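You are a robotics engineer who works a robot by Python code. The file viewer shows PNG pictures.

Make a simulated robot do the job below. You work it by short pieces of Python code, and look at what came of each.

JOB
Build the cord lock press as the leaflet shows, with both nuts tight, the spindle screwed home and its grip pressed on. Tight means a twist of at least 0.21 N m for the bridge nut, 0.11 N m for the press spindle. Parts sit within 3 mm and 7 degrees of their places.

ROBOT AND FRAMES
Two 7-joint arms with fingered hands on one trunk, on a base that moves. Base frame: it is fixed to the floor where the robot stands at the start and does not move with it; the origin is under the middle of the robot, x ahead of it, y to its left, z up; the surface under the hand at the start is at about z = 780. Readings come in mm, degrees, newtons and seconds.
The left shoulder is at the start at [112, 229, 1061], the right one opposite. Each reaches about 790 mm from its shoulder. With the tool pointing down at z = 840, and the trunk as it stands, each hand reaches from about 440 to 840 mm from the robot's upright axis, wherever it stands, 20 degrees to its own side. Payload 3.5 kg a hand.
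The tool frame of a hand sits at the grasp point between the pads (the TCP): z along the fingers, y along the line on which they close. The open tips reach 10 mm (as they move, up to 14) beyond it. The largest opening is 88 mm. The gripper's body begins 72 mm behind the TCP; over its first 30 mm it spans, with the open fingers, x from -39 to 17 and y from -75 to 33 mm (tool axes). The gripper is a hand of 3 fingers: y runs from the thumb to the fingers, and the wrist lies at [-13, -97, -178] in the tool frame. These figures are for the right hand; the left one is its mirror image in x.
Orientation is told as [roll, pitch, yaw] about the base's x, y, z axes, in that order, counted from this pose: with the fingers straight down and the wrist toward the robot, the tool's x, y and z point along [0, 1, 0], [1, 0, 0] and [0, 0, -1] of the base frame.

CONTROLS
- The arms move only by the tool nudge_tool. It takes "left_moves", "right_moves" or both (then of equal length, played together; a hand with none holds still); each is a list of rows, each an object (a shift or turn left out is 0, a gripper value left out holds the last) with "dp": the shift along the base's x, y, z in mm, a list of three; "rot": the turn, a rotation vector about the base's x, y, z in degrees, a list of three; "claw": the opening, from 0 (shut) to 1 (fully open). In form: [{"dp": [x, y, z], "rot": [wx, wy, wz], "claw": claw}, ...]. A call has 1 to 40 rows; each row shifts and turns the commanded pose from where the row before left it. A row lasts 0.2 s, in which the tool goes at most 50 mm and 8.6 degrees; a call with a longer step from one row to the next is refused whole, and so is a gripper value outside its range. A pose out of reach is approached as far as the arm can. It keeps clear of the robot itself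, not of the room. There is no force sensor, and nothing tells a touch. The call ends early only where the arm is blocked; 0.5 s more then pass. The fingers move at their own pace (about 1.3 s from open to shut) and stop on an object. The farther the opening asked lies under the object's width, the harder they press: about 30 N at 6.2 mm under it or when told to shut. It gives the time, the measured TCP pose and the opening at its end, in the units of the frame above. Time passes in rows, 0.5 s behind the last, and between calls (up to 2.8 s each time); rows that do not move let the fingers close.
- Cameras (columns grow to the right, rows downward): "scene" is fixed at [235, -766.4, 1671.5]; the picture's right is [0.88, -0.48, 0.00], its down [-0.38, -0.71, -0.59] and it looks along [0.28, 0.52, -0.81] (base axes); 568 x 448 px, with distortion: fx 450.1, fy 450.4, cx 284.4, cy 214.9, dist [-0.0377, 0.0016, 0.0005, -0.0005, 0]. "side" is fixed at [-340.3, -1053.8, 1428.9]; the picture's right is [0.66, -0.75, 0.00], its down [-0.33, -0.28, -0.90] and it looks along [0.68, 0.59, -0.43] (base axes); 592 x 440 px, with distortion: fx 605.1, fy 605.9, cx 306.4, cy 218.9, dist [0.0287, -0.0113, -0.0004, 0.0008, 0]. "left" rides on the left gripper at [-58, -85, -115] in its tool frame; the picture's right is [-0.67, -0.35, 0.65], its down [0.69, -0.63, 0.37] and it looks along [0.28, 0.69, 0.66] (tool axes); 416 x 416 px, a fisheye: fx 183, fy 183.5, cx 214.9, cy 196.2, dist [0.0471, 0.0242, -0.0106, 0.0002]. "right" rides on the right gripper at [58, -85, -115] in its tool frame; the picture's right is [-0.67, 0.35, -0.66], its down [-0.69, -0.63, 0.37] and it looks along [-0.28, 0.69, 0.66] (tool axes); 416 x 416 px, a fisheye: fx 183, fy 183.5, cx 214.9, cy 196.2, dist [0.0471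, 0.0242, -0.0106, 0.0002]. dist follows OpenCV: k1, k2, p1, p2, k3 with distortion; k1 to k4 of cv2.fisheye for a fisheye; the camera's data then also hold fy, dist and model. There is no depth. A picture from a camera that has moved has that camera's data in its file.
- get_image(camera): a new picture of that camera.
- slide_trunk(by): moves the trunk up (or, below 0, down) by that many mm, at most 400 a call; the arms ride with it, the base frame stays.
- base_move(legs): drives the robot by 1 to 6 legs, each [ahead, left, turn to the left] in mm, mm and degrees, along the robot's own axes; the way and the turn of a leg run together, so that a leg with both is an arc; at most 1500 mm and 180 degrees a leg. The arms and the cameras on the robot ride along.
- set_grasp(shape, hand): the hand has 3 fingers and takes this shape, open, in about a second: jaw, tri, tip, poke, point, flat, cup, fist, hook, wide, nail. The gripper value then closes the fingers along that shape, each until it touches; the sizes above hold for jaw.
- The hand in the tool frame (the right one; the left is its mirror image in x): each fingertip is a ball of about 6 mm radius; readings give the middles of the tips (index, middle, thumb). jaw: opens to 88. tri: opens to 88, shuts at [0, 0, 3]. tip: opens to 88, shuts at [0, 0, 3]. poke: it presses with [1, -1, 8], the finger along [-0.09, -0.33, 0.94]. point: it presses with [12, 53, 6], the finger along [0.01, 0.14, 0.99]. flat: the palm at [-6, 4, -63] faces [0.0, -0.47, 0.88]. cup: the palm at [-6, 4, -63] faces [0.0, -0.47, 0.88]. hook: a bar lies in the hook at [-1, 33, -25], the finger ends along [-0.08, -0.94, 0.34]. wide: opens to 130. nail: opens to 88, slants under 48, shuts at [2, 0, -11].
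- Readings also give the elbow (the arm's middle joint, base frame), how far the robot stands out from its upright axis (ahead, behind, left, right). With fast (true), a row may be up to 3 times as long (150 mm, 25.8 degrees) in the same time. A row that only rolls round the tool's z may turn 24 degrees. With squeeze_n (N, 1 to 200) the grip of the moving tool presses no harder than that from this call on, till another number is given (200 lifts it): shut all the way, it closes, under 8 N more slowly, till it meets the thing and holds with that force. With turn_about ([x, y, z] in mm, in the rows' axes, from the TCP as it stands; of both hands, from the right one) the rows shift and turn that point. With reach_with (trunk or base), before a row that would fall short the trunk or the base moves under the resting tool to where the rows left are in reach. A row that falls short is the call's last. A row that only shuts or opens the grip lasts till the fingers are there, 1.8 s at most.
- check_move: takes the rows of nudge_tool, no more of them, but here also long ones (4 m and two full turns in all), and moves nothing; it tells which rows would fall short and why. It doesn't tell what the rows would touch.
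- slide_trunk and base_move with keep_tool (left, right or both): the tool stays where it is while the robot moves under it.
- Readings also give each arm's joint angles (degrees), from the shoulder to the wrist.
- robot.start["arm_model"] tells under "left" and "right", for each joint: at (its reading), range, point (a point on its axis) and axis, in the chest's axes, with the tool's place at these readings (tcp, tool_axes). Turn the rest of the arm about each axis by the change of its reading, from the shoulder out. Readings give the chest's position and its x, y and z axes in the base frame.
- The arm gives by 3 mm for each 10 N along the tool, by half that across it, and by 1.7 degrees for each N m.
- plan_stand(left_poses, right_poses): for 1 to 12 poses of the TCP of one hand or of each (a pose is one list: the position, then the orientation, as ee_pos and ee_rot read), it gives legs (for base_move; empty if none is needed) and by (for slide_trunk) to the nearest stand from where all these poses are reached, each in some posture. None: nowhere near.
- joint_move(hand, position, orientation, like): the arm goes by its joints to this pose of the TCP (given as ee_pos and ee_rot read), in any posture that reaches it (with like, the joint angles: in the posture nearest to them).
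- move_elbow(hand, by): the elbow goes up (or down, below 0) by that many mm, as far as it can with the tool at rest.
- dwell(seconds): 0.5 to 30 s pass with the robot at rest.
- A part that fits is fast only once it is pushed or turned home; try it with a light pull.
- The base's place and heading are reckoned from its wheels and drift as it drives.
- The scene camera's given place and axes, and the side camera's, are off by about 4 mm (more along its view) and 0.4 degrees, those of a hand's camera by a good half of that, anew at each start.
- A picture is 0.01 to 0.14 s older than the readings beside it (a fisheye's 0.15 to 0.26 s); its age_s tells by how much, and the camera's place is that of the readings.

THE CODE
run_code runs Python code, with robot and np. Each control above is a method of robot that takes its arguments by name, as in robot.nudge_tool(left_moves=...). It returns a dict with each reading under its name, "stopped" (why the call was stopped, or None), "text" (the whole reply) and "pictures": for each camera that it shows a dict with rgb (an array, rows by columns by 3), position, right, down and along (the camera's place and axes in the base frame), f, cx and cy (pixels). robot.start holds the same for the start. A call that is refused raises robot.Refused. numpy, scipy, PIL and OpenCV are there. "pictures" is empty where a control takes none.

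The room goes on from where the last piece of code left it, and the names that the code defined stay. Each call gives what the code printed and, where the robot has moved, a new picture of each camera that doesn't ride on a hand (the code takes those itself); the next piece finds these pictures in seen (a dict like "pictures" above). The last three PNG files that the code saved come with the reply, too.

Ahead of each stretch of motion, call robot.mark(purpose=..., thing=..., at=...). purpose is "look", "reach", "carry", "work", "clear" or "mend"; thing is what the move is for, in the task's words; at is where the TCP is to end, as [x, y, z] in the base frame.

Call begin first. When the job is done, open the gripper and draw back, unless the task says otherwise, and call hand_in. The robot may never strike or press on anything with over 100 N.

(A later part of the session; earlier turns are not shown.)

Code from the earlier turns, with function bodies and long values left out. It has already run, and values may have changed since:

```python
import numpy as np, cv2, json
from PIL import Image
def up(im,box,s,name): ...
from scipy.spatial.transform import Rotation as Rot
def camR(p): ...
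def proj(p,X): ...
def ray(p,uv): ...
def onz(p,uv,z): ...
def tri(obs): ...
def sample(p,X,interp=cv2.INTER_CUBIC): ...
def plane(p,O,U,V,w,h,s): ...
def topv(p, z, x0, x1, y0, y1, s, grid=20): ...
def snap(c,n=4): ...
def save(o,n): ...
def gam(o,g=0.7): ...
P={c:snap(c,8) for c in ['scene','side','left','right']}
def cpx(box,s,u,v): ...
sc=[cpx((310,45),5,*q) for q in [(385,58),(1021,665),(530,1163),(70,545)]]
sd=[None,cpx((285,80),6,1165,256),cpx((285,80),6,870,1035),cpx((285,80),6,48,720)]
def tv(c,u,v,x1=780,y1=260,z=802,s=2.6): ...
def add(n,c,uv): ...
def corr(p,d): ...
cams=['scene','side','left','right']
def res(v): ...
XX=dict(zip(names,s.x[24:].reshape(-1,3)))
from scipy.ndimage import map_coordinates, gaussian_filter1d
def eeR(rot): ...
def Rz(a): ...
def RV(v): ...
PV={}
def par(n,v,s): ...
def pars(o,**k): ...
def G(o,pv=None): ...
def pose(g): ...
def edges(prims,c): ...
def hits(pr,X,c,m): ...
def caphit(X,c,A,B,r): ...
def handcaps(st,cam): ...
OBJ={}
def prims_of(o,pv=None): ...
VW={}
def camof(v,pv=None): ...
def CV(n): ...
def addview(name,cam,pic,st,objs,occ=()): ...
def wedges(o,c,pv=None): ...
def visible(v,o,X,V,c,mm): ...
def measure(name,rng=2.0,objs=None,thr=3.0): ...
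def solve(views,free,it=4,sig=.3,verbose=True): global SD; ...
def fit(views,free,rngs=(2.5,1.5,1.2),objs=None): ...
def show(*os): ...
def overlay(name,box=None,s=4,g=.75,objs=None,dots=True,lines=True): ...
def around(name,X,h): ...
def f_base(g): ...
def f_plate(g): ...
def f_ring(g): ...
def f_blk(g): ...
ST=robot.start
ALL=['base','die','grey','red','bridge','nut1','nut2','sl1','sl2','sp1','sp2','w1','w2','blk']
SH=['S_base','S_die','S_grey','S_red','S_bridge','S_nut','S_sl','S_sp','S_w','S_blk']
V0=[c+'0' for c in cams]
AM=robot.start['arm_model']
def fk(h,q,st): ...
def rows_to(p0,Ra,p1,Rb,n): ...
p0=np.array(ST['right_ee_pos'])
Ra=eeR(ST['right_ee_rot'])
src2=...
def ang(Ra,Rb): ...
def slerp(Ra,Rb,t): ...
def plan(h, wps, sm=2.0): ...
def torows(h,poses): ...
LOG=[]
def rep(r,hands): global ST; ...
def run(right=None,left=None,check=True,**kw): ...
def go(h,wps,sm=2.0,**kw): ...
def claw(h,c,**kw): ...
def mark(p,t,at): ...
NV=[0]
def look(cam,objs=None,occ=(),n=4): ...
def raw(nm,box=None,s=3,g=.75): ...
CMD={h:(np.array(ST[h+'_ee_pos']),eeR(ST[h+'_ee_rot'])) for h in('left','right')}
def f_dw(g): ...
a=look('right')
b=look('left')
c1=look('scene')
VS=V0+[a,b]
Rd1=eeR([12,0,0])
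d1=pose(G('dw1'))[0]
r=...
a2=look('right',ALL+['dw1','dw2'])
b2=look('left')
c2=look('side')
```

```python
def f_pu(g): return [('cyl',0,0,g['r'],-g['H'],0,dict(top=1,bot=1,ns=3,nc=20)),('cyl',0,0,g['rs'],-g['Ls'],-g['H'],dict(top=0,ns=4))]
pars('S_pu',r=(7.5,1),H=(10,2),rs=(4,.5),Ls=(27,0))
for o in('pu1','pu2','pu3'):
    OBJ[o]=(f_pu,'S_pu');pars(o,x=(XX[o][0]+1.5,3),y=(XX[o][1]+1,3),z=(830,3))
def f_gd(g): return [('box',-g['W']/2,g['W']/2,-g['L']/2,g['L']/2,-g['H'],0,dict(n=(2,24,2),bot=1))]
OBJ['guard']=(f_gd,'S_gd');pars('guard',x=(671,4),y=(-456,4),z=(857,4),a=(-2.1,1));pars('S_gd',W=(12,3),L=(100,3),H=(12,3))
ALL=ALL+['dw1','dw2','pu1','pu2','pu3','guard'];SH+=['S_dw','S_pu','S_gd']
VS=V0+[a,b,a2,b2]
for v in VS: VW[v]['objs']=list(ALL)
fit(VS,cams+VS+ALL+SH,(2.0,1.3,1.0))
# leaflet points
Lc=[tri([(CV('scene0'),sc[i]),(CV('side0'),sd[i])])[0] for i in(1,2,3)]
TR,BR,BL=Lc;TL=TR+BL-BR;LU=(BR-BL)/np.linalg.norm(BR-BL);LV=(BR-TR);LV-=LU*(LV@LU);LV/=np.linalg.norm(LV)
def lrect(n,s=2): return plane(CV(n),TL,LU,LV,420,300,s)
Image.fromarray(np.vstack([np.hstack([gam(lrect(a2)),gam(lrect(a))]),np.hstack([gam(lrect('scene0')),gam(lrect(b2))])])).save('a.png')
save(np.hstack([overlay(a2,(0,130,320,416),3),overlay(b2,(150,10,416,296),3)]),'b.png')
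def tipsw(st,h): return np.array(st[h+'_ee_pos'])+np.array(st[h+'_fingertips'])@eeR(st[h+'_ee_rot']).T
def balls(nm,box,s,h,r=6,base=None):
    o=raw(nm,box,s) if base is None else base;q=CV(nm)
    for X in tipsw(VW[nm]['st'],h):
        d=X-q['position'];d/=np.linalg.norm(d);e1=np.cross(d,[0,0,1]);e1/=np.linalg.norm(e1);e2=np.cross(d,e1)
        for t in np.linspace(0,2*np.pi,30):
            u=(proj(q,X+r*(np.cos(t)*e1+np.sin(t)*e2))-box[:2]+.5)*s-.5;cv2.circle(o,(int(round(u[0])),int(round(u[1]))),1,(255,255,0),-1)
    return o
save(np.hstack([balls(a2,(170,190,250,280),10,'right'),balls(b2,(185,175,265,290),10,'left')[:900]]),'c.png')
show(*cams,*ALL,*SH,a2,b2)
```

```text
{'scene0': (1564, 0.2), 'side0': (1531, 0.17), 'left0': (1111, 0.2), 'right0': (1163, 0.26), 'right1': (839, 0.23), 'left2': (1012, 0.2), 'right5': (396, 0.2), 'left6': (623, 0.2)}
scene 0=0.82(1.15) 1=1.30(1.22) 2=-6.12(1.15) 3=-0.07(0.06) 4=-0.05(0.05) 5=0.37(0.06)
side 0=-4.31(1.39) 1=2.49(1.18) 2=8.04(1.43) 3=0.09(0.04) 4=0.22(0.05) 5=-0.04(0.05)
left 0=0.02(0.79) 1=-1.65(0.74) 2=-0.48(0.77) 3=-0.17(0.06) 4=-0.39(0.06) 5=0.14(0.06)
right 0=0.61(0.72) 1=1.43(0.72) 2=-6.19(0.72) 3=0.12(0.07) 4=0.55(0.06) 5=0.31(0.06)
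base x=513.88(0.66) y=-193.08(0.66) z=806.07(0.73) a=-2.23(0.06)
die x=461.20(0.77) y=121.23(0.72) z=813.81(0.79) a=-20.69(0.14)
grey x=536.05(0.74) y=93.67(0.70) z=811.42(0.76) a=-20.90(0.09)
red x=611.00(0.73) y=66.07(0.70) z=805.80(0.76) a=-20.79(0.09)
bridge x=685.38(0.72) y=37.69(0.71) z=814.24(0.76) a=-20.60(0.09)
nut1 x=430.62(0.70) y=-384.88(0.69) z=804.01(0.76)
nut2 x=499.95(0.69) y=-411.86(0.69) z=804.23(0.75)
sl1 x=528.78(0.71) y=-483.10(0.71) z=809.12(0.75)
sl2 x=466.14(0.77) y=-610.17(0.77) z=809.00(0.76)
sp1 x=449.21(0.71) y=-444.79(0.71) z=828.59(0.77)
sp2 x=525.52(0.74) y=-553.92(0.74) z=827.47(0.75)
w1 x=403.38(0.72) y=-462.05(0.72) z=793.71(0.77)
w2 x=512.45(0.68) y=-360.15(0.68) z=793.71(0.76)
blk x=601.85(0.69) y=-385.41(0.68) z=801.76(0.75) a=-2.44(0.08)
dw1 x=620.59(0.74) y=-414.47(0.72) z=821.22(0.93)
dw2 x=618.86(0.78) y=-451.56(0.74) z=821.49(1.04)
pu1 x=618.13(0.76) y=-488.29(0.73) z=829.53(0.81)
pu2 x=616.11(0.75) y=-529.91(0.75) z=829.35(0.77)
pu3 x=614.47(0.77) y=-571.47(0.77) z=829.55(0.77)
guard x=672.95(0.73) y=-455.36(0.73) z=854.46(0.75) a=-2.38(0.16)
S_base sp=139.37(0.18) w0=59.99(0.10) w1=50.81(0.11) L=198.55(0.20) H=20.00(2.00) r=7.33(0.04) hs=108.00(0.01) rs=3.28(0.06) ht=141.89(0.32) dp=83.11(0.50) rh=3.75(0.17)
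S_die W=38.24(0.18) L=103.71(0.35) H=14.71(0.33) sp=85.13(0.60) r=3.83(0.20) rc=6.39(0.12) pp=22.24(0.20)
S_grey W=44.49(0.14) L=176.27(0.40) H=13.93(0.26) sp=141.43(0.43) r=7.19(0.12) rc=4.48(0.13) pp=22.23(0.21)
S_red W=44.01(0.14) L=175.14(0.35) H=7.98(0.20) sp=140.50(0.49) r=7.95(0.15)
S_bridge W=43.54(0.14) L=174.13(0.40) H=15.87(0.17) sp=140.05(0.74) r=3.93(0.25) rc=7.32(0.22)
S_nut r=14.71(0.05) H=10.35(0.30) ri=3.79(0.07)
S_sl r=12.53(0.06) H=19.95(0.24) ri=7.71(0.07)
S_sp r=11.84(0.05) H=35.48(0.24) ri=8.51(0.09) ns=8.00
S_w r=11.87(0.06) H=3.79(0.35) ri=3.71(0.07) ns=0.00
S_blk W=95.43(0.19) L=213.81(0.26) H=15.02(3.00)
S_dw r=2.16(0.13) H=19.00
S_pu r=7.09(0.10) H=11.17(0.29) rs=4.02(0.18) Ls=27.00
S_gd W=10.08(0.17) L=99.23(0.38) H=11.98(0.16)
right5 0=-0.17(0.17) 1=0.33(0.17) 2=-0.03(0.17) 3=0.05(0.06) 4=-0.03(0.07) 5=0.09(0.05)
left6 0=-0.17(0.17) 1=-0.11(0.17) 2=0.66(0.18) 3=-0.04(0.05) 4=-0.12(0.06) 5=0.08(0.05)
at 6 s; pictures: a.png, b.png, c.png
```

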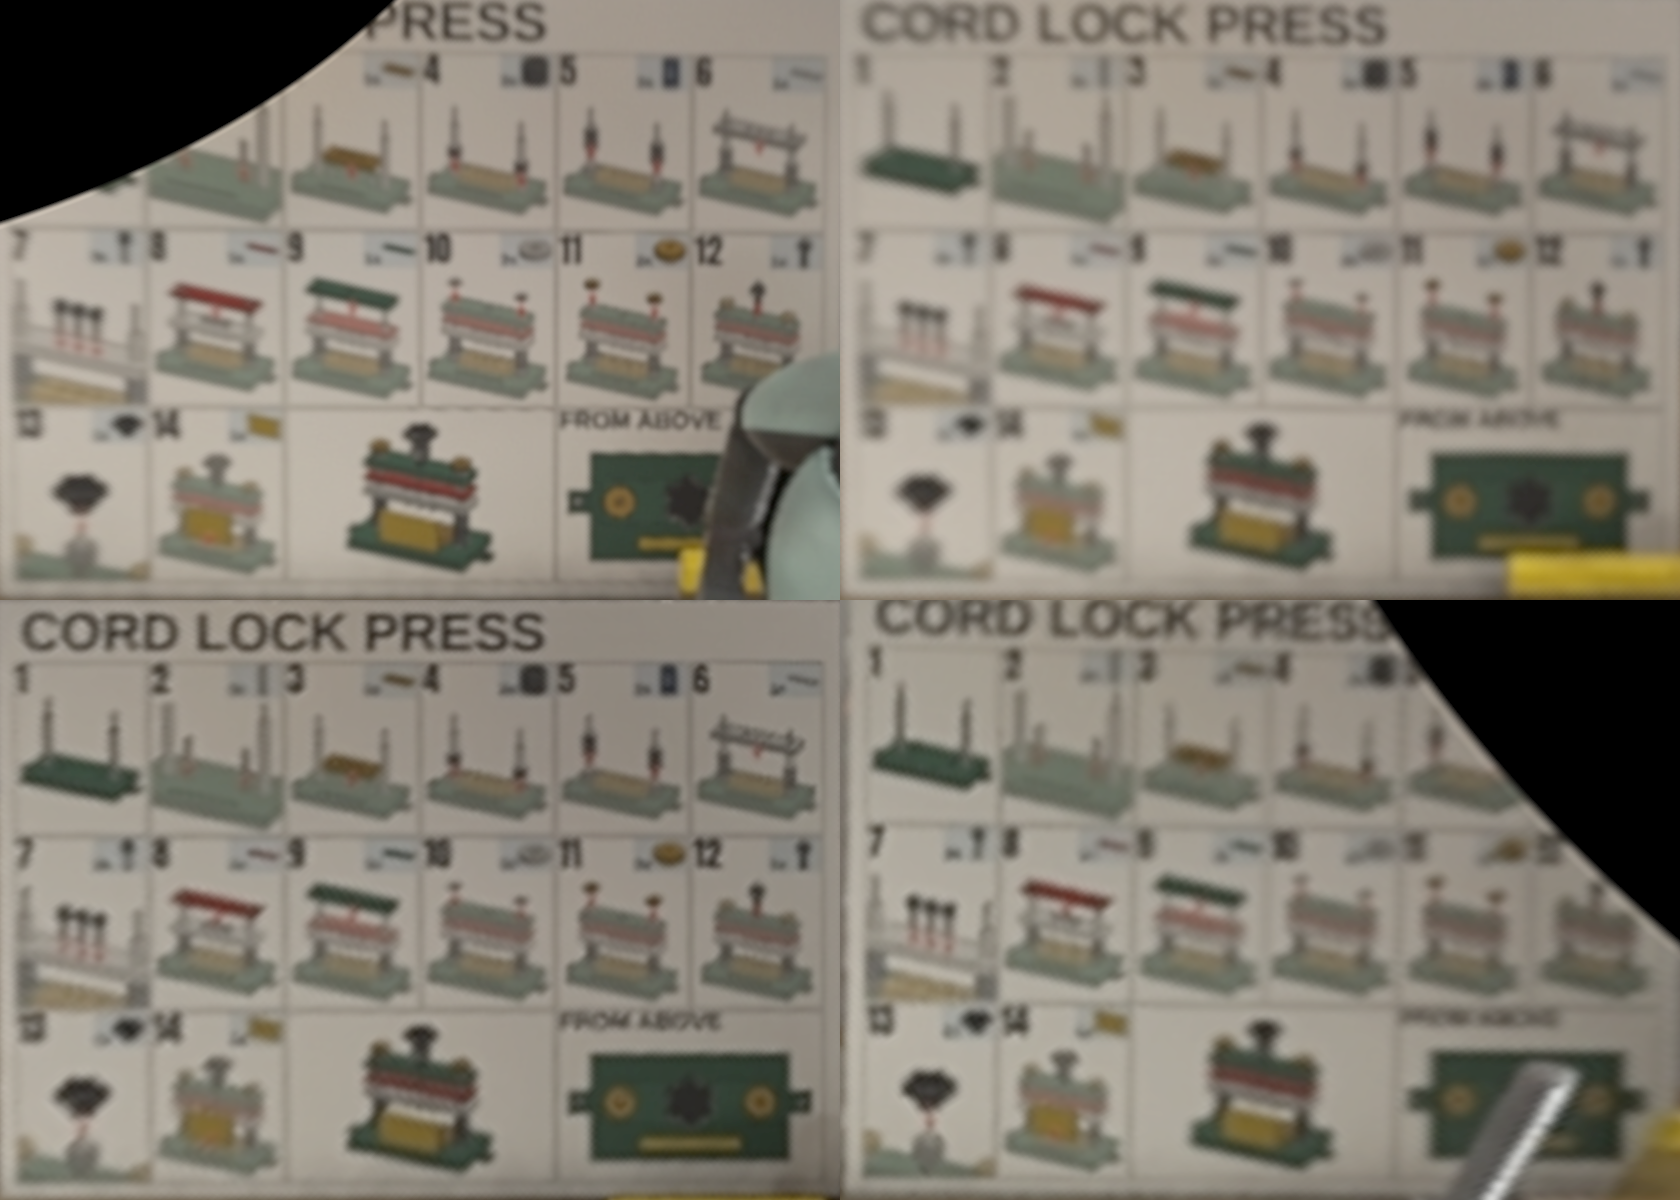

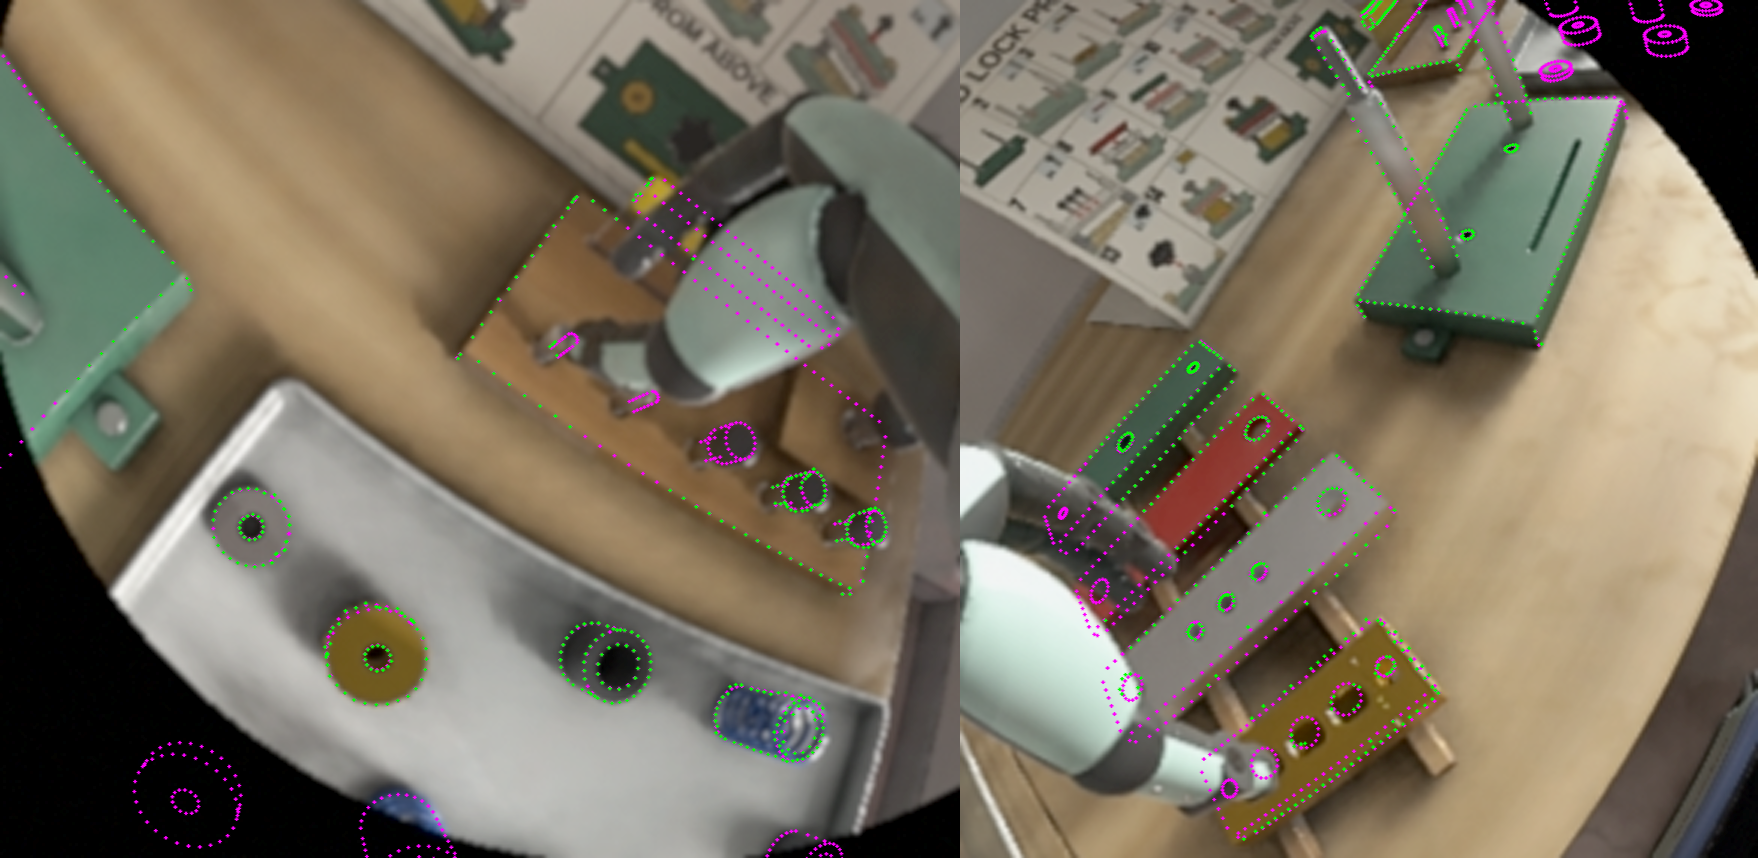

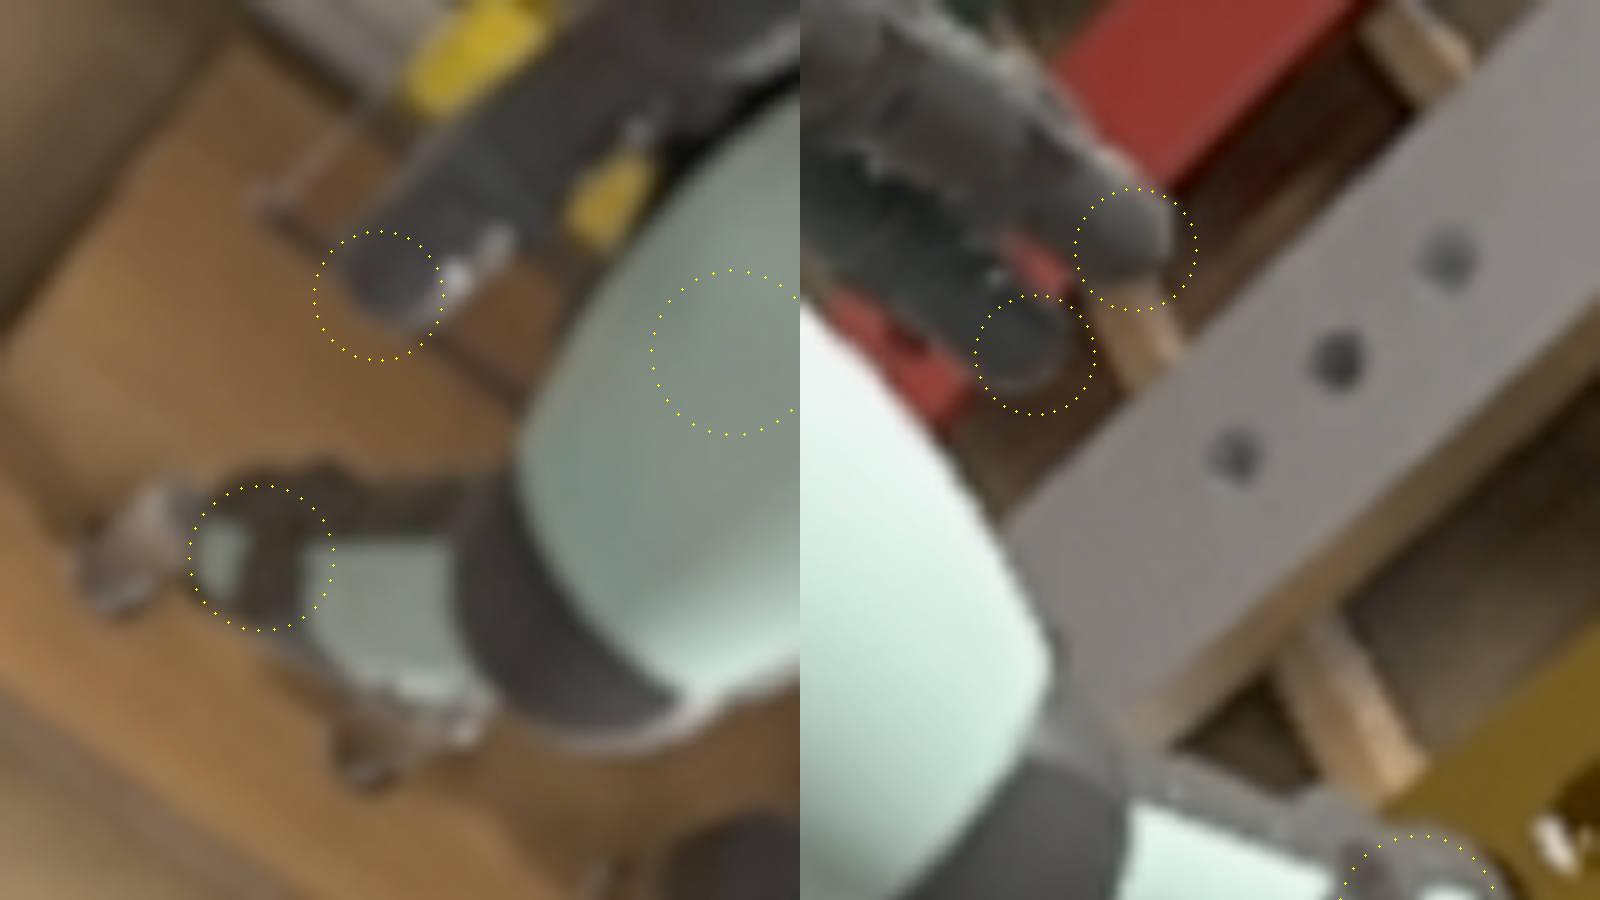

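```python
for h,v in(('right',a2),('left',b2)):
    p=VW[v]['pic'];print(h,'old',p['position'],p['along'].tolist())
    m=1 if h=='right' else -1
    print(' from reading',np.array(ST[h+'_ee_pos'])+eeR(ST[h+'_ee_rot'])@[58*m,-85,-115])
    for i in range(3):
        r=robot.get_image(camera=h);q=r['pictures'][h];print(' ',q['position'],q['along'].tolist(),q['age_s'],r['text'][:200],np.abs(q['rgb'].astype(float)-p['rgb']).mean())
for v in VW.values():
    if v['cam'] in('left','right'):
        st=v['st'];h=v['cam'];R=eeR(st[h+'_ee_rot']);print(v['name'],R.T@(v['pic']['position']-st[h+'_ee_pos']),np.round(camR(v['pic'])@R,4).ravel().tolist())
```

```text
right old [ 532.8 -377.6  988.5] [0.694, -0.1438, -0.7055]
 from reading [ 531.52 -378.16  987.24]
  [ 532.8 -377.6  988.5] [0.694, -0.1438, -0.7055] 0.229 taken 4.2981212247287965
  [ 532.8 -377.6  988.5] [0.694, -0.1438, -0.7055] 0.229 taken 4.199392104289941
  [ 532.8 -377.6  988.5] [0.694, -0.1438, -0.7055] 0.229 taken 6.582480044995069
left old [ 359.5   85.7 1017.6] [0.7488, 0.0283, -0.6623]
 from reading [ 361.07   83.95 1016.45]
  [ 359.5   85.7 1017.6] [0.7488, 0.0283, -0.6623] 0.189 taken 4.729415141148915
  [ 359.5   85.7 1017.6] [0.7488, 0.0283, -0.6623] 0.189 taken 2.8072781835552267
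  [ 359.5   85.7 1017.6] [0.7488, 0.0283, -0.6623] 0.189 taken 5.390551805966469
left0 [ -58.7  -83.7 -114. ] [-0.6688, -0.3491, 0.6563, 0.6859, -0.6302, 0.3637, 0.2866, 0.6935, 0.661]
right0 [  57.6  -85.1 -115.2] [-0.6705, 0.3486, -0.6549, -0.6848, -0.6304, 0.3656, -0.2854, 0.6936, 0.6614]
right1 [  57.24  -84.7  -114.63] [-0.6698, 0.3484, -0.6557, -0.6868, -0.6263, 0.3689, -0.2821, 0.6974, 0.6588]
left2 [ -57.45  -84.77 -115.35] [-0.6682, -0.349, 0.657, 0.6864, -0.6297, 0.3637, 0.2868, 0.6941, 0.6603]
right5 [  58.81  -83.72 -116.12] [-0.6698, 0.3472, -0.6564, -0.6853, -0.6294, 0.3664, -0.2859, 0.6952, 0.6595]
left6 [ -56.9   -87.08 -116.15] [-0.6674, -0.3497, 0.6574, 0.6875, -0.6287, 0.3635, 0.2862, 0.6946, 0.6601]
at 6 s; pictures: none, as the robot has not moved
```

```python
out=[]
for h,v in(('right',a2),('left',b2)):
    p=VW[v]['pic'];ims=[robot.get_image(camera=h)['pictures'][h]['rgb'].astype(np.float32) for i in range(6)]
    print([round(float(i.mean()),1) for i in ims],p['rgb'].mean())
    g0=p['rgb'].astype(np.float32).mean(2)
    for im in ims[:4]:
        g=im.mean(2);print([np.round(cv2.phaseCorrelate(g0[y:y+96,x:x+96].copy(),g[y:y+96,x:x+96].copy(),cv2.createHanningWindow((96,96),cv2.CV_32F))[0],2) for x,y in[(130,50),(60,260),(270,60)]])
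    m=np.mean(ims,0);m*=p['rgb'].mean()/m.mean();out.append(128+5*(m-p['rgb']))
save(cv2.resize(np.hstack(out),None,fx=2,fy=2),'a.png')
c=robot.check_move(right_moves=[dict(dp=[0,0,0])],left_moves=[dict(dp=[0,0,0])]);print(c['text'])
print(tipsw(ST,'right'),tipsw(ST,'left'),CMD['right'][0],CMD['left'][0])
print(ST['text'])
```

```text
[81.4, 79.9, 80.6, 79.0, 79.9, 75.7] 80.31899308123768
[array([0.06, 0.04]), array([-0.05, -0.01]), array([-0.01,  0.13])]
[array([-0.01,  0.  ]), array([0.01, 0.03]), array([ 0.01, -0.02])]
[array([0.07, 0.01]), array([-0.01,  0.01]), array([-0.04,  0.04])]
[array([ 0.03, -0.02]), array([-0.  , -0.04]), array([ 0.01, -0.02])]
[92.4, 99.9, 94.4, 93.9, 98.7, 87.8] 93.26310943663708
[array([-0.03,  0.  ]), array([-0.01,  0.01]), array([-0.05,  0.  ])]
[array([-0.02, -0.03]), array([ 0.02, -0.01]), array([-0.07, -0.02])]
[array([-0.01, -0.01]), array([-0.  , -0.03]), array([-0.03, -0.02])]
[array([-0.01,  0.01]), array([0.02, 0.01]), array([-0.04, -0.06])]
every row is in reach
left fingertips at the last pose, as now bent (base frame): [[492.0, 92.0, 897.0], [496.0, 105.0, 898.0], [425.0, 122.0, 898.0]]
right fingertips at the last pose, as now bent (base frame): [[632.0, -410.0, 859.0], [614.0, -426.0, 899.0], [601.0, -410.0, 860.0]]
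[[ 630.29 -410.17  859.62]
 [ 613.67 -426.12  899.93]
 [ 600.1  -411.33  860.35]] [[492.6   91.6  896.86]
 [496.69 105.97 897.61]
 [426.39 121.9  897.96]] [ 618.91 -411.89  860.  ] [461. 108. 900.]
t: 6.1
left_ee_pos: [460.5, 108.9, 901.1]
left_ee_rot: [-0.2, 0.1, -20.1]
left_grip_width: 61.4
left_shape: jaw
left_fingertips: [[-5.2, 36.1, 4.2], [9.7, 35.0, 3.4], [0.5, -36.5, 3.2]]
left_joint angles: [109.0, 73.4, -80.4, 138.0, 87.7, -81.1, 100.6]
left_elbow: [328.1, 436.4, 1123.7]
right_ee_pos: [616.3, -411.2, 862.6]
right_ee_rot: [11.9, 0.1, 0.0]
right_grip_width: 20.4
right_shape: tip
right_fingertips: [[0.4, 14.0, 3.1], [-6.9, -2.7, -39.6], [-0.6, -16.2, 2.2]]
right_joint angles: [74.8, 91.9, -63.2, 89.4, 110.3, -50.3, 33.9]
right_elbow: [235.1, -510.7, 1074.6]
left joints allow a turn about the tool's z of: [120.0, -110.0]
right joints allow a turn about the tool's z of: [130.0, -80.0]
trunk travel left (down, up): [-125.0, 330.0]
robot x, y, heading: [-2.1, 2.6, -0.4]
stands out: [654.0, 237.0, 504.0, 576.0]
chest position: [60.2, 0.8, 1039.6]
chest axes: [[0.9584, 0.0003, -0.2853], [-0.0001, 1.0, 0.0008], [0.2853, -0.0007, 0.9584]]
at 6 s; pictures: scene, side, a.png
```

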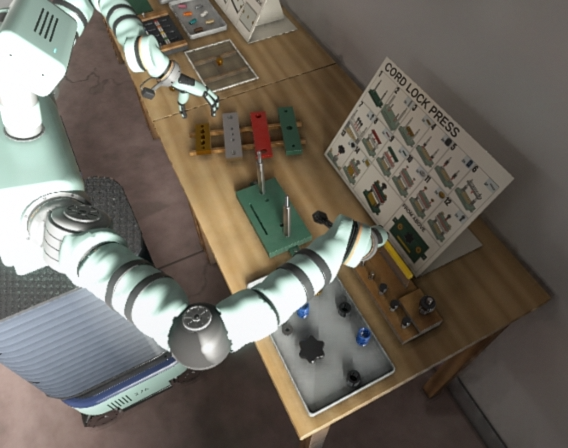

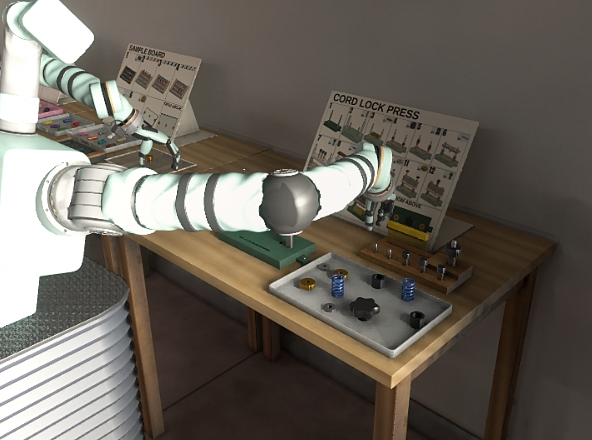

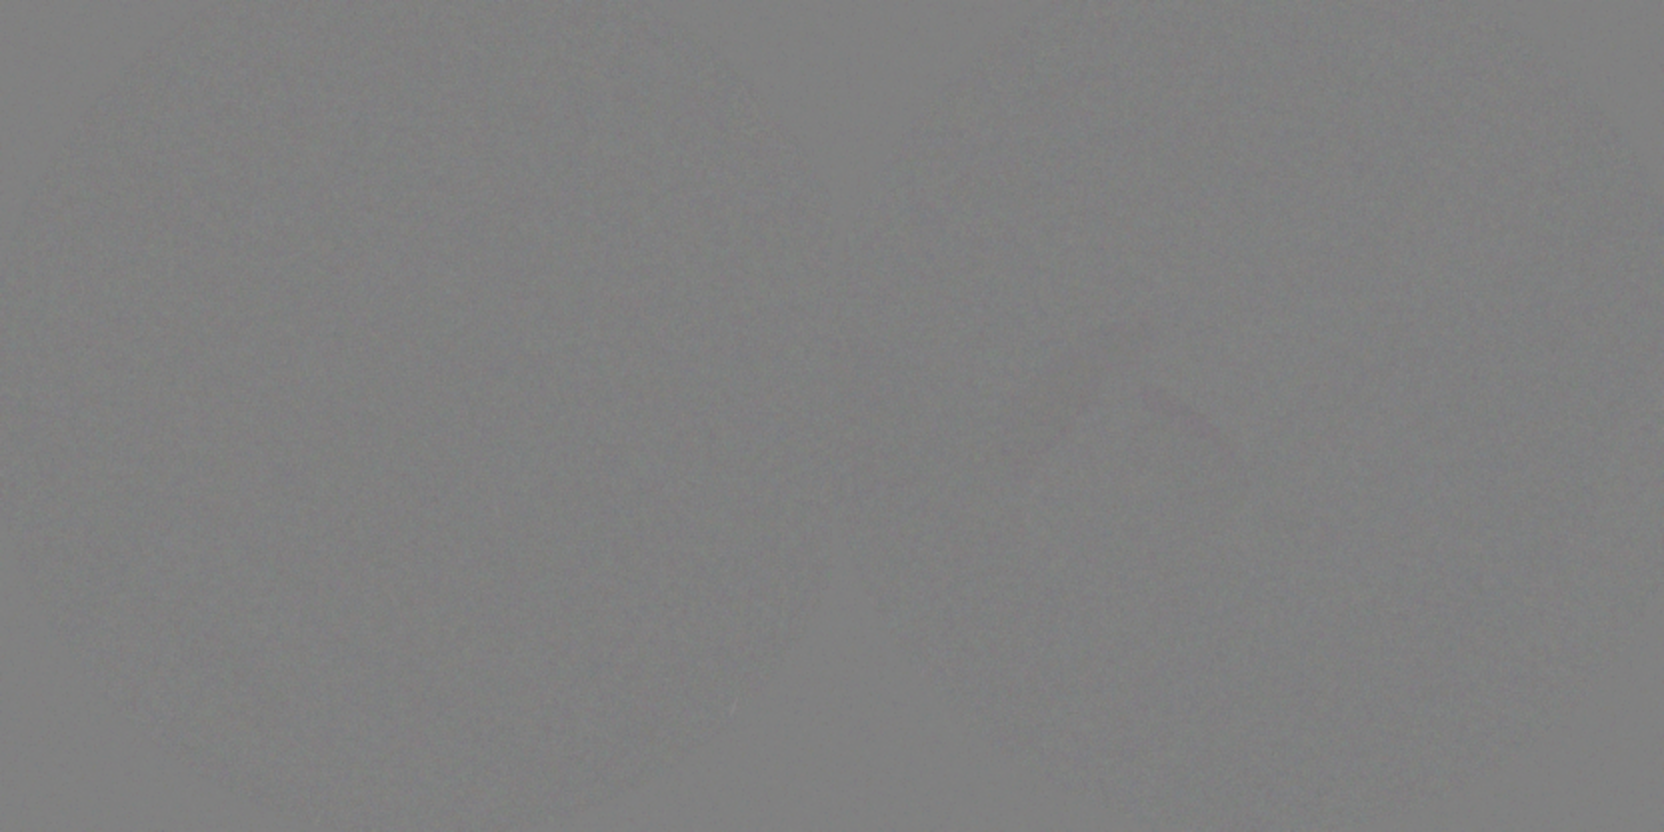

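```python
src=open('lib.py').read()
old=src[src.index("            for vn,o,fn,uv,sg in PTS:"):src.index("            for o,f,uv,n,w in items:")]
new='''            for vn,o,fn,uv,sg in PTS+LPTS:
                if vn==nm:
                    def f(o=o,fn=fn):
                        g={**G(OBJ[o][1]),**G(o)};t,R=pose(g);X=t+np.atleast_2d(np.array(fn(g),float))@R.T;return np.repeat(X,2,0)
                    u=np.atleast_2d(uv);items.append((o,f,np.repeat(u,2,0),np.tile(np.eye(2),(len(u),1)),np.ones(2*len(u))/sg))
'''
s2=src[src.index('def solve('):src.index('def fit(')].replace(old,new)
exec(s2);LPTS=[]
def G(o,pv=None):
    ks=_GK.get(o)
    if ks is None or _GK['#']!=len(PV):
        if _GK['#']!=len(PV): _GK.clear();_GK['#']=len(PV)
        ks=_GK[o]=[(k[len(o)+1:],k) for k in PV if k.startswith(o+'.')]
    return {a:PV[k] for a,k in ks}
_GK={'#':0}
MR=np.array([[-0.6690,0.3488,-0.6564],[-0.6862,-0.6296,0.3645],[-0.2860,0.6941,0.6605]]);U_,_,V_=np.linalg.svd(MR);MR=U_@V_
MNT={'right':(np.array([58,-85,-115.]),MR),'left':(np.array([-58,-85,-115.]),MR*np.array([[1,-1,-1],[-1,1,1],[-1,1,1]]))}
SIGP=[.55,.55,.55,.09,.09,.09]
def fuse(v):
    h=v['cam'];t,M=MNT[h];p=dict(v['pic']);st=v['st']
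    if 'tcp' in v: return
    R1=eeR(st[h+'_ee_rot']);R2=camR(p).T@M;R=slerp(R1,R2,.5)
    tcp=(np.array(st[h+'_ee_pos'])+p['position']-R@t)/2
    v['tcp']=(tcp,R);v['dif']=(p['position']-R@t-st[h+'_ee_pos'],ang(R1,R2));p['position']=tcp+R@t;p['right'],p['down'],p['along']=M@R.T;v['pic']=p
    for i in range(6): par('%s.%d'%(v['name'],i),0,SIGP[i])
def tcpof(n):
    v=VW[n];e=np.array([PV['%s.%d'%(n,i)] for i in range(6)]);p,R=v['tcp'];return p+e[:3],RV(e[3:])@R
def look(cam,objs=None,occ=(),n=4):
    NV[0]+=1;nm='%s%d'%(cam,NV[0]);addview(nm,cam,snap(cam,n),ST,objs if objs is not None else ALL,occ)
    if cam in MNT: fuse(VW[nm]);VW[nm]['cmd']=(CMD[cam][0].copy(),CMD[cam][1].copy())
    return nm
for v in VW.values():
    if v['cam'] in MNT: fuse(v);print(v['name'],v['dif'])
# leaflet as a plane with a template
TPL=lrect('scene0',2).copy();LN=np.cross(LU,LV);LR=np.array([LU,LV,LN]).T
OBJ['leaf']=(lambda g:[],'S_leaf');C0=TL+LU*210+LV*150
pars('leaf',x=(C0[0],10),y=(C0[1],10),z=(C0[2],10),a=(0,2),rx=(0,2),ry=(0,2));pars('S_leaf',su=(0,2),sv=(0,2),sk=(0,1),pu=(0,.5),pv=(0,.5))
def lloc(g,q):
    u=q[...,0]-210;v=q[...,1]-150;w=1+(g['pu']*u+g['pv']*v)/2e4
    u,v=(u*(1+g['su']/100)+v*g['sk']/100)/w,v*(1+g['sv']/100)/w
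    return u[...,None]*LU+v[...,None]*LV
def lworld(q):
    g={**G('S_leaf'),**G('leaf')};t,R=pose(g);return t+lloc(g,q)@R.T
LP=[(38+67.3*i,y) for i in range(6) for y in(82,172)]+[(38,258),(106,258),(208,255),(315,255),(375,255)]+[(70+67.3*i,y) for i in range(5) for y in(46,130)]+[(68,220)]
def lmatch(nm,th=.9):
    global LPTS
    v=VW[nm];q=camof(v);c=q['position'];Q=[];UV=[];H,W=q['rgb'].shape[:2]
    for u0,v0 in LP:
        hw=26 if v0 not in(46,130,220) else 17
        i,j=np.meshgrid(np.arange(-hw*2,hw*2+1)/2+u0,np.arange(-hw*2,hw*2+1)/2+v0);qq=np.stack([i,j],-1);X=lworld(qq);uv=proj(q,X)
        if uv.min()<3 or uv[...,0].max()>W-4 or uv[...,1].max()>H-4: continue
        if q['model']=='fisheye' and np.hypot(uv[...,0]-q['cx'],uv[...,1]-q['cy']).max()>210: continue
        Xs=X[::8,::8].reshape(-1,3)
        if not visible(v,'leaf',Xs,np.ones(len(Xs),bool),c,1.).all(): continue
        px=np.linalg.norm(X[0,0]-c)/q['f']
        A=cv2.remap(TPL,(i*2).astype(np.float32),(j*2).astype(np.float32),cv2.INTER_LINEAR).astype(np.float32).mean(2)
        B=sample(q,X).astype(np.float32).mean(2)
        A=cv2.GaussianBlur(A,(0,0),np.sqrt(max(px*px-4,0)+1)*1.8);B=cv2.GaussianBlur(B,(0,0),np.sqrt(max(4-px*px,0)+1)*1.8)
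        A-=cv2.GaussianBlur(A,(0,0),20);B-=cv2.GaussianBlur(B,(0,0),20)
        try: cc,w=cv2.findTransformECC(A[8:-8,8:-8].copy(),B,np.array([[1,0,8],[0,1,8]],np.float32),cv2.MOTION_TRANSLATION,(3,40,1e-5),None,1)
        except cv2.error: continue
        d=(w[:,2]-8)/2
        if cc<th or np.abs(d).max()>7: continue
        Q.append([u0,v0]);UV.append(proj(q,lworld(np.array([u0,v0])+d)))
    LPTS=[p for p in LPTS if p[0]!=nm]
    if Q: LPTS.append((nm,'leaf',lambda g,Q=np.array(Q,float):lloc(g,Q),np.array(UV),.12))
    return len(Q)
OBJ['blk']=(lambda g:[('box',0,g['W'],-g['L'],0,-g['H'],0,dict(n=(14,30,2),bot=1)),('box',42,g['W'],-g['L'],-g['L']+80,0,10,dict(noedge=1))],'S_blk')
USE=[o for o in ALL if o not in('dw1','dw2','sp1','sp2','blk')]
for v in VS:
    for o in('dw1','dw2','sp1','sp2','blk'): VW[v]['meas'].pop(o,None)
for k in range(3):
    print([lmatch(v) for v in VS])
    fit(VS,cams+VS+USE+SH+['leaf','S_leaf'],(1.5,),USE)
show(*cams,'leaf','S_leaf',*USE,*SH,*[v for v in VS if VW[v]['cam'] in MNT])
for vn,o,fn,uv,sg in LPTS:
    g={**G('S_leaf'),**G('leaf')};t,R=pose(g);r=proj(CV(vn),t+fn(g)@R.T)-uv;print(vn,r.mean(0),r.std(0))
```

```text
left0 (array([ 1.24, -0.66, -1.03]), np.float64(0.05946186933142901))
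right0 (array([-0.15, -0.32,  0.12]), np.float64(0.12768955038239618))
right1 (array([ 0.59, -0.44, -0.35]), np.float64(0.31590691720406655))
left2 (array([0.33, 0.56, 0.37]), np.float64(0.0620775251696671))
right5 (array([1.37, 0.58, 1.32]), np.float64(0.1270418279015572))
left6 (array([-1.52,  1.77,  1.2 ]), np.float64(0.11554613854115961))
[28, 22, 27, 26, 26, 23, 21, 16]
{'scene0': (1420, 0.19), 'side0': (1342, 0.17), 'left0': (1112, 0.23), 'right0': (1060, 0.28), 'right1': (750, 0.2), 'left2': (1018, 0.19), 'right5': (321, 0.15), 'left6': (684, 0.2)}
[28, 22, 28, 26, 26, 27, 20, 20]
{'scene0': (1424, 0.19), 'side0': (1344, 0.16), 'left0': (1127, 0.2), 'right0': (1064, 0.28), 'right1': (767, 0.2), 'left2': (1022, 0.17), 'right5': (322, 0.16), 'left6': (686, 0.17)}
[28, 22, 28, 26, 26, 27, 20, 20]
{'scene0': (1424, 0.19), 'side0': (1345, 0.16), 'left0': (1130, 0.19), 'right0': (1064, 0.28), 'right1': (763, 0.21), 'left2': (1026, 0.17), 'right5': (323, 0.16), 'left6': (713, 0.16)}
scene 0=1.67(1.14) 1=1.67(1.10) 2=-5.10(1.51) 3=-0.04(0.05) 4=-0.12(0.06) 5=0.23(0.07)
side 0=-2.12(1.60) 1=1.41(1.12) 2=8.83(1.90) 3=0.05(0.04) 4=0.11(0.07) 5=-0.02(0.05)
left 0=-0.25(0.94) 1=-0.12(0.91) 2=0.75(0.96) 3=-0.09(0.07) 4=-0.30(0.07) 5=0.07(0.07)
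right 0=1.46(0.87) 1=0.35(0.85) 2=-5.34(0.87) 3=0.14(0.08) 4=0.33(0.07) 5=0.29(0.07)
leaf x=793.41(0.86) y=-287.08(0.87) z=921.00(0.85) a=0.57(0.08) rx=0.62(0.03) ry=-0.80(0.06)
S_leaf su=-1.18(0.13) sv=0.15(0.14) sk=-0.25(0.04) pu=-0.35(0.04) pv=-0.25(0.06)
base x=514.12(0.81) y=-192.51(0.78) z=805.96(0.85) a=-2.19(0.08)
die x=460.11(0.99) y=121.60(0.93) z=813.23(0.89) a=-20.57(0.12)
grey x=534.90(0.97) y=93.35(0.91) z=811.95(0.87) a=-20.76(0.10)
red x=609.75(0.95) y=65.97(0.90) z=806.15(0.88) a=-20.67(0.10)
bridge x=684.14(0.95) y=38.01(0.92) z=814.31(0.88) a=-20.48(0.11)
nut1 x=430.75(0.81) y=-384.59(0.81) z=804.05(0.87)
nut2 x=499.96(0.80) y=-411.41(0.81) z=804.26(0.86)
sl1 x=528.97(0.82) y=-482.58(0.85) z=809.35(0.86)
sl2 x=466.90(0.88) y=-609.60(0.92) z=808.87(0.87)
w1 x=403.74(0.84) y=-461.77(0.84) z=793.63(0.88)
w2 x=512.35(0.80) y=-359.59(0.80) z=793.86(0.87)
pu1 x=618.45(0.86) y=-487.31(0.88) z=829.09(0.90)
pu2 x=616.35(0.86) y=-529.04(0.90) z=829.39(0.87)
pu3 x=614.54(0.87) y=-570.77(0.93) z=829.60(0.87)
guard x=673.31(0.84) y=-454.55(0.88) z=854.04(0.86) a=-2.20(0.16)
S_base sp=139.38(0.23) w0=59.98(0.12) w1=50.30(0.12) L=198.28(0.29) H=20.00(2.00) r=7.48(0.04) hs=108.00(0.01) rs=3.19(0.06) ht=141.78(0.33) dp=82.76(0.48) rh=3.83(0.16)
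S_die W=39.78(0.13) L=102.89(0.33) H=15.46(0.27) sp=83.86(0.55) r=3.74(0.19) rc=6.32(0.09) pp=21.50(0.18)
S_grey W=44.52(0.12) L=175.13(0.42) H=14.06(0.19) sp=140.22(0.43) r=7.47(0.12) rc=4.52(0.12) pp=22.31(0.21)
S_red W=43.84(0.14) L=174.59(0.38) H=7.71(0.20) sp=140.29(0.50) r=7.92(0.15)
S_bridge W=43.44(0.15) L=173.84(0.42) H=15.74(0.17) sp=140.15(0.72) r=3.88(0.24) rc=7.36(0.22)
S_nut r=14.76(0.05) H=10.25(0.30) ri=3.74(0.08)
S_sl r=12.51(0.06) H=20.11(0.24) ri=7.72(0.07)
S_sp r=12.00(2.00) H=40.00(3.00) ri=8.00(1.00) ns=8.00
S_w r=11.92(0.06) H=3.68(0.36) ri=3.71(0.07) ns=0.00
S_blk W=92.00(6.00) L=211.00(5.00) H=15.00(3.00)
S_dw r=3.00(0.30) H=19.00
S_pu r=6.96(0.10) H=11.20(0.29) rs=3.76(0.17) Ls=27.00
S_gd W=10.07(0.16) L=99.12(0.37) H=11.99(0.16)
left0 0=-0.87(0.40) 1=0.28(0.40) 2=-0.12(0.40) 3=-0.03(0.06) 4=0.08(0.06) 5=0.01(0.05)
right0 0=-0.28(0.40) 1=-0.60(0.40) 2=-0.06(0.43) 3=-0.02(0.06) 4=0.02(0.06) 5=-0.04(0.05)
right1 0=0.57(0.33) 1=-0.38(0.33) 2=-0.10(0.35) 3=-0.00(0.05) 4=-0.06(0.06) 5=-0.02(0.05)
left2 0=0.29(0.34) 1=0.26(0.34) 2=-0.88(0.35) 3=0.01(0.05) 4=-0.05(0.06) 5=0.07(0.05)
right5 0=-0.55(0.38) 1=0.90(0.37) 2=0.64(0.38) 3=0.04(0.05) 4=-0.01(0.06) 5=0.03(0.05)
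left6 0=0.44(0.38) 1=-0.76(0.38) 2=0.98(0.38) 3=0.03(0.06) 4=-0.06(0.06) 5=-0.06(0.05)
scene0 [-0.01 -0.02] [0.03 0.02]
side0 [ 0. -0.] [0.05 0.06]
left0 [ 0.03 -0.01] [0.05 0.07]
right0 [-0.    0.01] [0.04 0.05]
right1 [-0.01  0.  ] [0.03 0.05]
left2 [0. 0.] [0.06 0.05]
right5 [ 0.01 -0.01] [0.07 0.03]
left6 [0.   0.02] [0.05 0.04]
at 6 s; pictures: none, as the robot has not moved
```

```python
def vview(nm,X,hw=14,zu=10,zd=30,s=12,g=.7,marks=(),zm=(0,),contrast=True):
    q=CV(nm);X=np.array(X,float);d=X-q['position'];d[2]=0;d/=np.linalg.norm(d);e=np.array([d[1],-d[0],0])
    o=plane(q,X-e*hw+[0,0,zu],e,[0,0,-1],2*hw,zu+zd,s)
    if contrast: o=np.clip(o.astype(float)*255/max(np.percentile(o,99.5),60),0,255)
    o=gam(o,g).copy()
    for m in marks:
        for y in range(0,o.shape[0],14): cv2.line(o,(int(round((hw+m)*s)),y),(int(round((hw+m)*s)),y+3),(0,255,0),1)
    for z in zm:
        for x in range(0,o.shape[1],14): cv2.line(o,(x,int(round((zu-z)*s))),(x+3,int(round((zu-z)*s))),(0,255,255),1)
    cv2.putText(o,'%s e=%.2f,%.2f'%(nm,e[0],e[1]),(3,14),0,.45,(255,255,0),1)
    return o
def hview(nm,X,h=15,s=12,g=.7,circ=(),hy=None,contrast=True,a=0):
    q=CV(nm);X=np.array(X,float);hy=hy or h;R=Rz(a)
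    o=plane(q,X+R@[h,hy,0],R@[0,-1,0],R@[-1,0,0],2*hy,2*h,s)
    if contrast: o=np.clip(o.astype(float)*255/max(np.percentile(o,99.5),60),0,255)
    o=gam(o,g).copy()
    for c in circ:
        cx,cy,r=c if hasattr(c,'__len__') else (0,0,c)
        for t in np.linspace(0,2*np.pi,int(16+r*3),endpoint=False): cv2.circle(o,(int(round((hy-cy-r*np.sin(t))*s)),int(round((h-cx-r*np.cos(t))*s))),1,(0,255,0),-1)
    cv2.putText(o,nm,(3,14),0,.45,(255,255,0),1)
    return o
d1=np.array([620.8,-412.3,821.5]);d2=d1+Rz(-2.2)@[0,-36,0]
vs=['scene0','side0','left0',a,a2,c2]
save(np.vstack([np.hstack([vview(v,d,marks=(-3,3),zm=(0,-20),s=10) for v in vs]) for d in(d1,d2)]+[np.hstack([hview(v,d-[0,0,19.8],h=14,s=10,circ=(3.5,)) for v in vs]) for d in(d1,d2)]),'a.png')
```

```text
at 6 s; pictures: a.png
```

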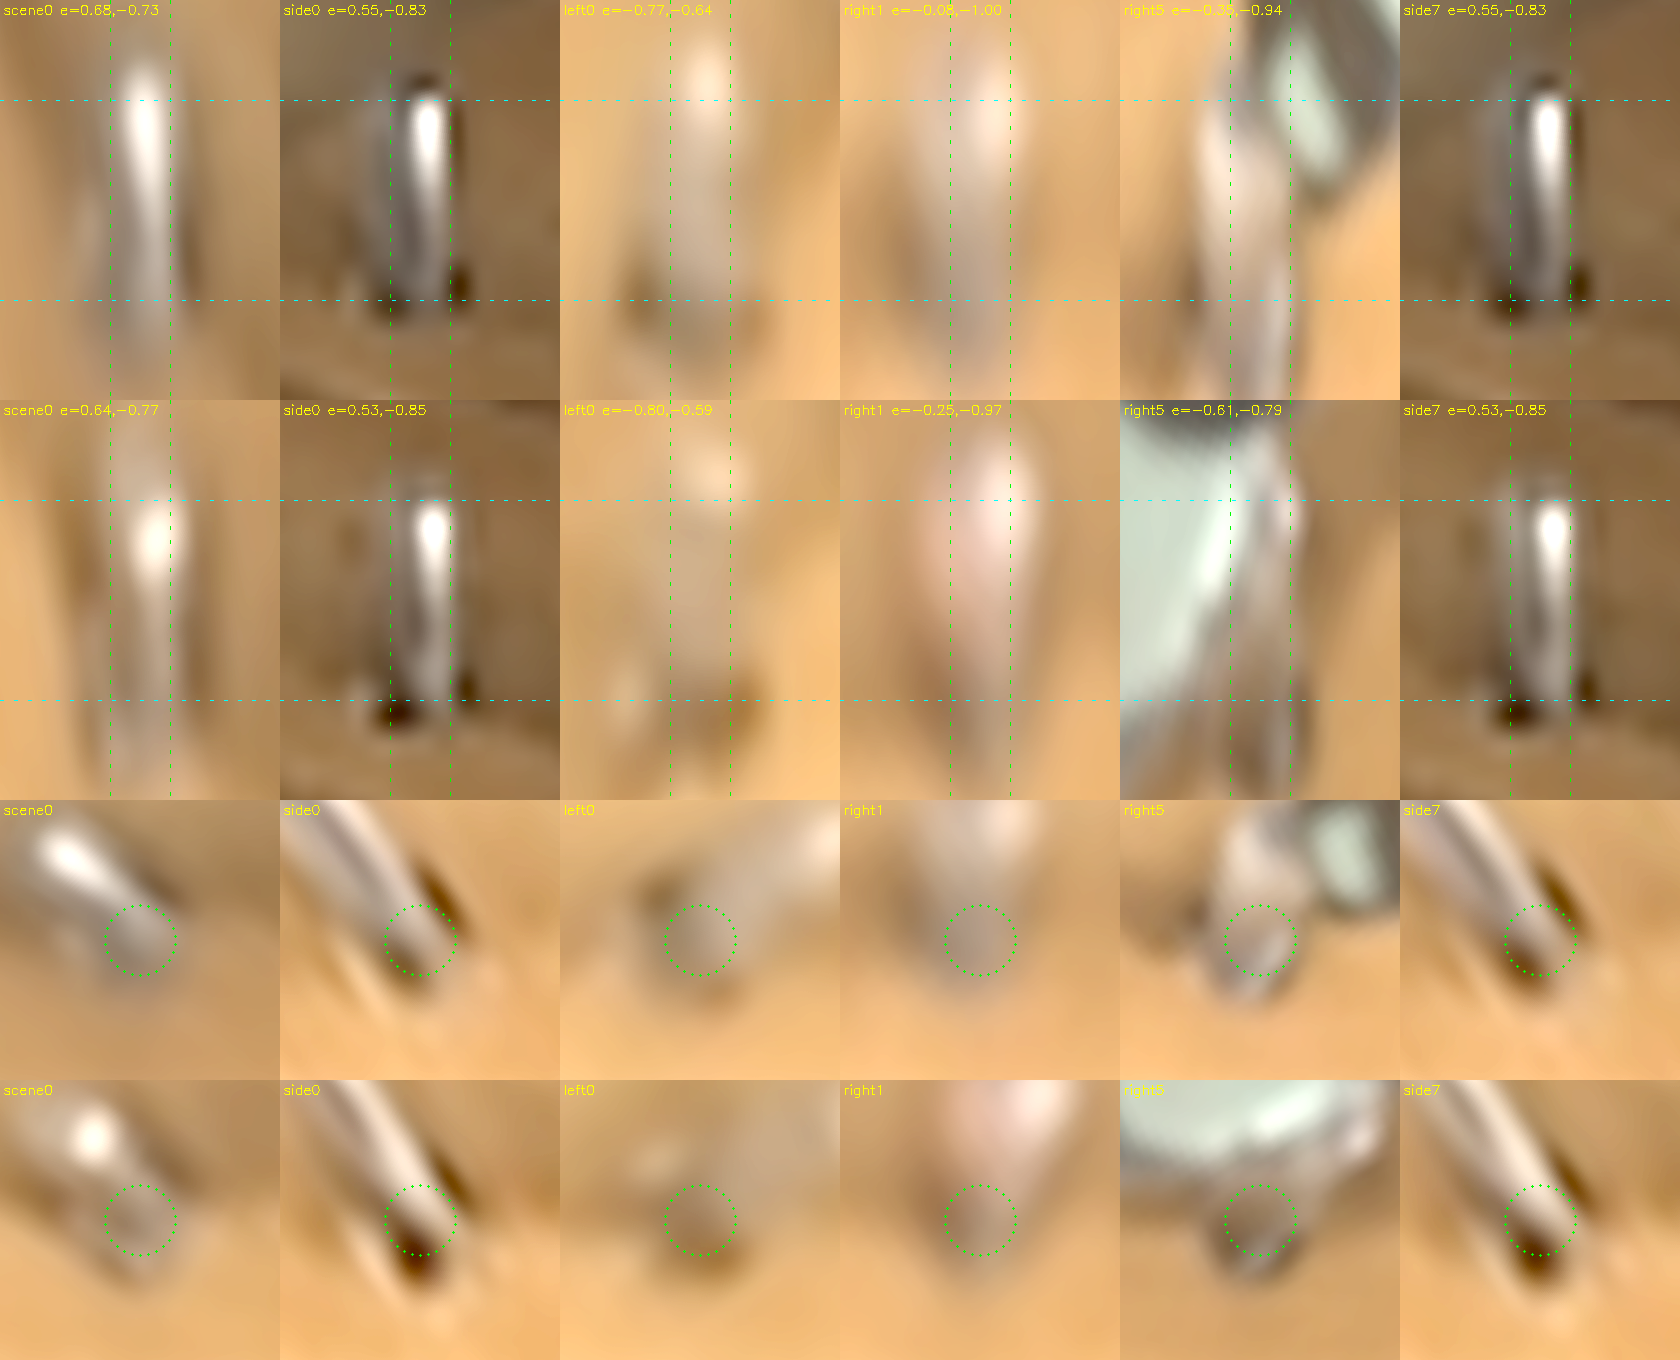

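```python
def prof(nm,X,z0,z1,hw=10,ch=(1,0,-1)):
    q=CV(nm);X=np.array(X,float);d=X-q['position'];d[2]=0;d/=np.linalg.norm(d);e=np.array([d[1],-d[0],0])
    i,j=np.meshgrid(np.arange(-hw,hw+.01,.1),np.linspace(z0,z1,20));uv=proj(q,X+i[...,None]*e+j[...,None]*[0,0,1])
    im=q['rgb'].astype(float)@np.array(ch,float);return i[0],map_coordinates(im,[uv[...,1],uv[...,0]],order=3).mean(0),e
def chroma(nm):
    v=dict(VW[nm]);p=dict(v['pic']);im=p['rgb'].astype(float);c=(im[...,0]-im[...,2])/(im.sum(2)+1)*600+30
    p['rgb']=np.repeat(np.clip(c,0,255)[...,None],3,2).astype(np.uint8);v['pic']=p;VW['c'+nm]=v;return 'c'+nm
d1=np.array([620.3,-411.5,821.5]);d2=d1+Rz(-2.2)@[0,-37,0]
save(np.vstack([np.hstack([vview(chroma(v),d,marks=(-4,4),zm=(0,-20),s=10,g=1,zu=14) for v in vs]) for d in(d1,d2)]),'a.png')
o=[]
for v,h in[('right0','right'),(a,'right'),(a2,'right'),('left0','left'),(b,'left'),(b2,'left')]:
    T=tipsw(VW[v]['st'],h);o.append([balls(v,around(v,T[i],14),10,h) for i in range(3)])
save(np.hstack([np.vstack(k) for k in o]),'b.png')
```

```text
at 6 s; pictures: a.png, b.png
```

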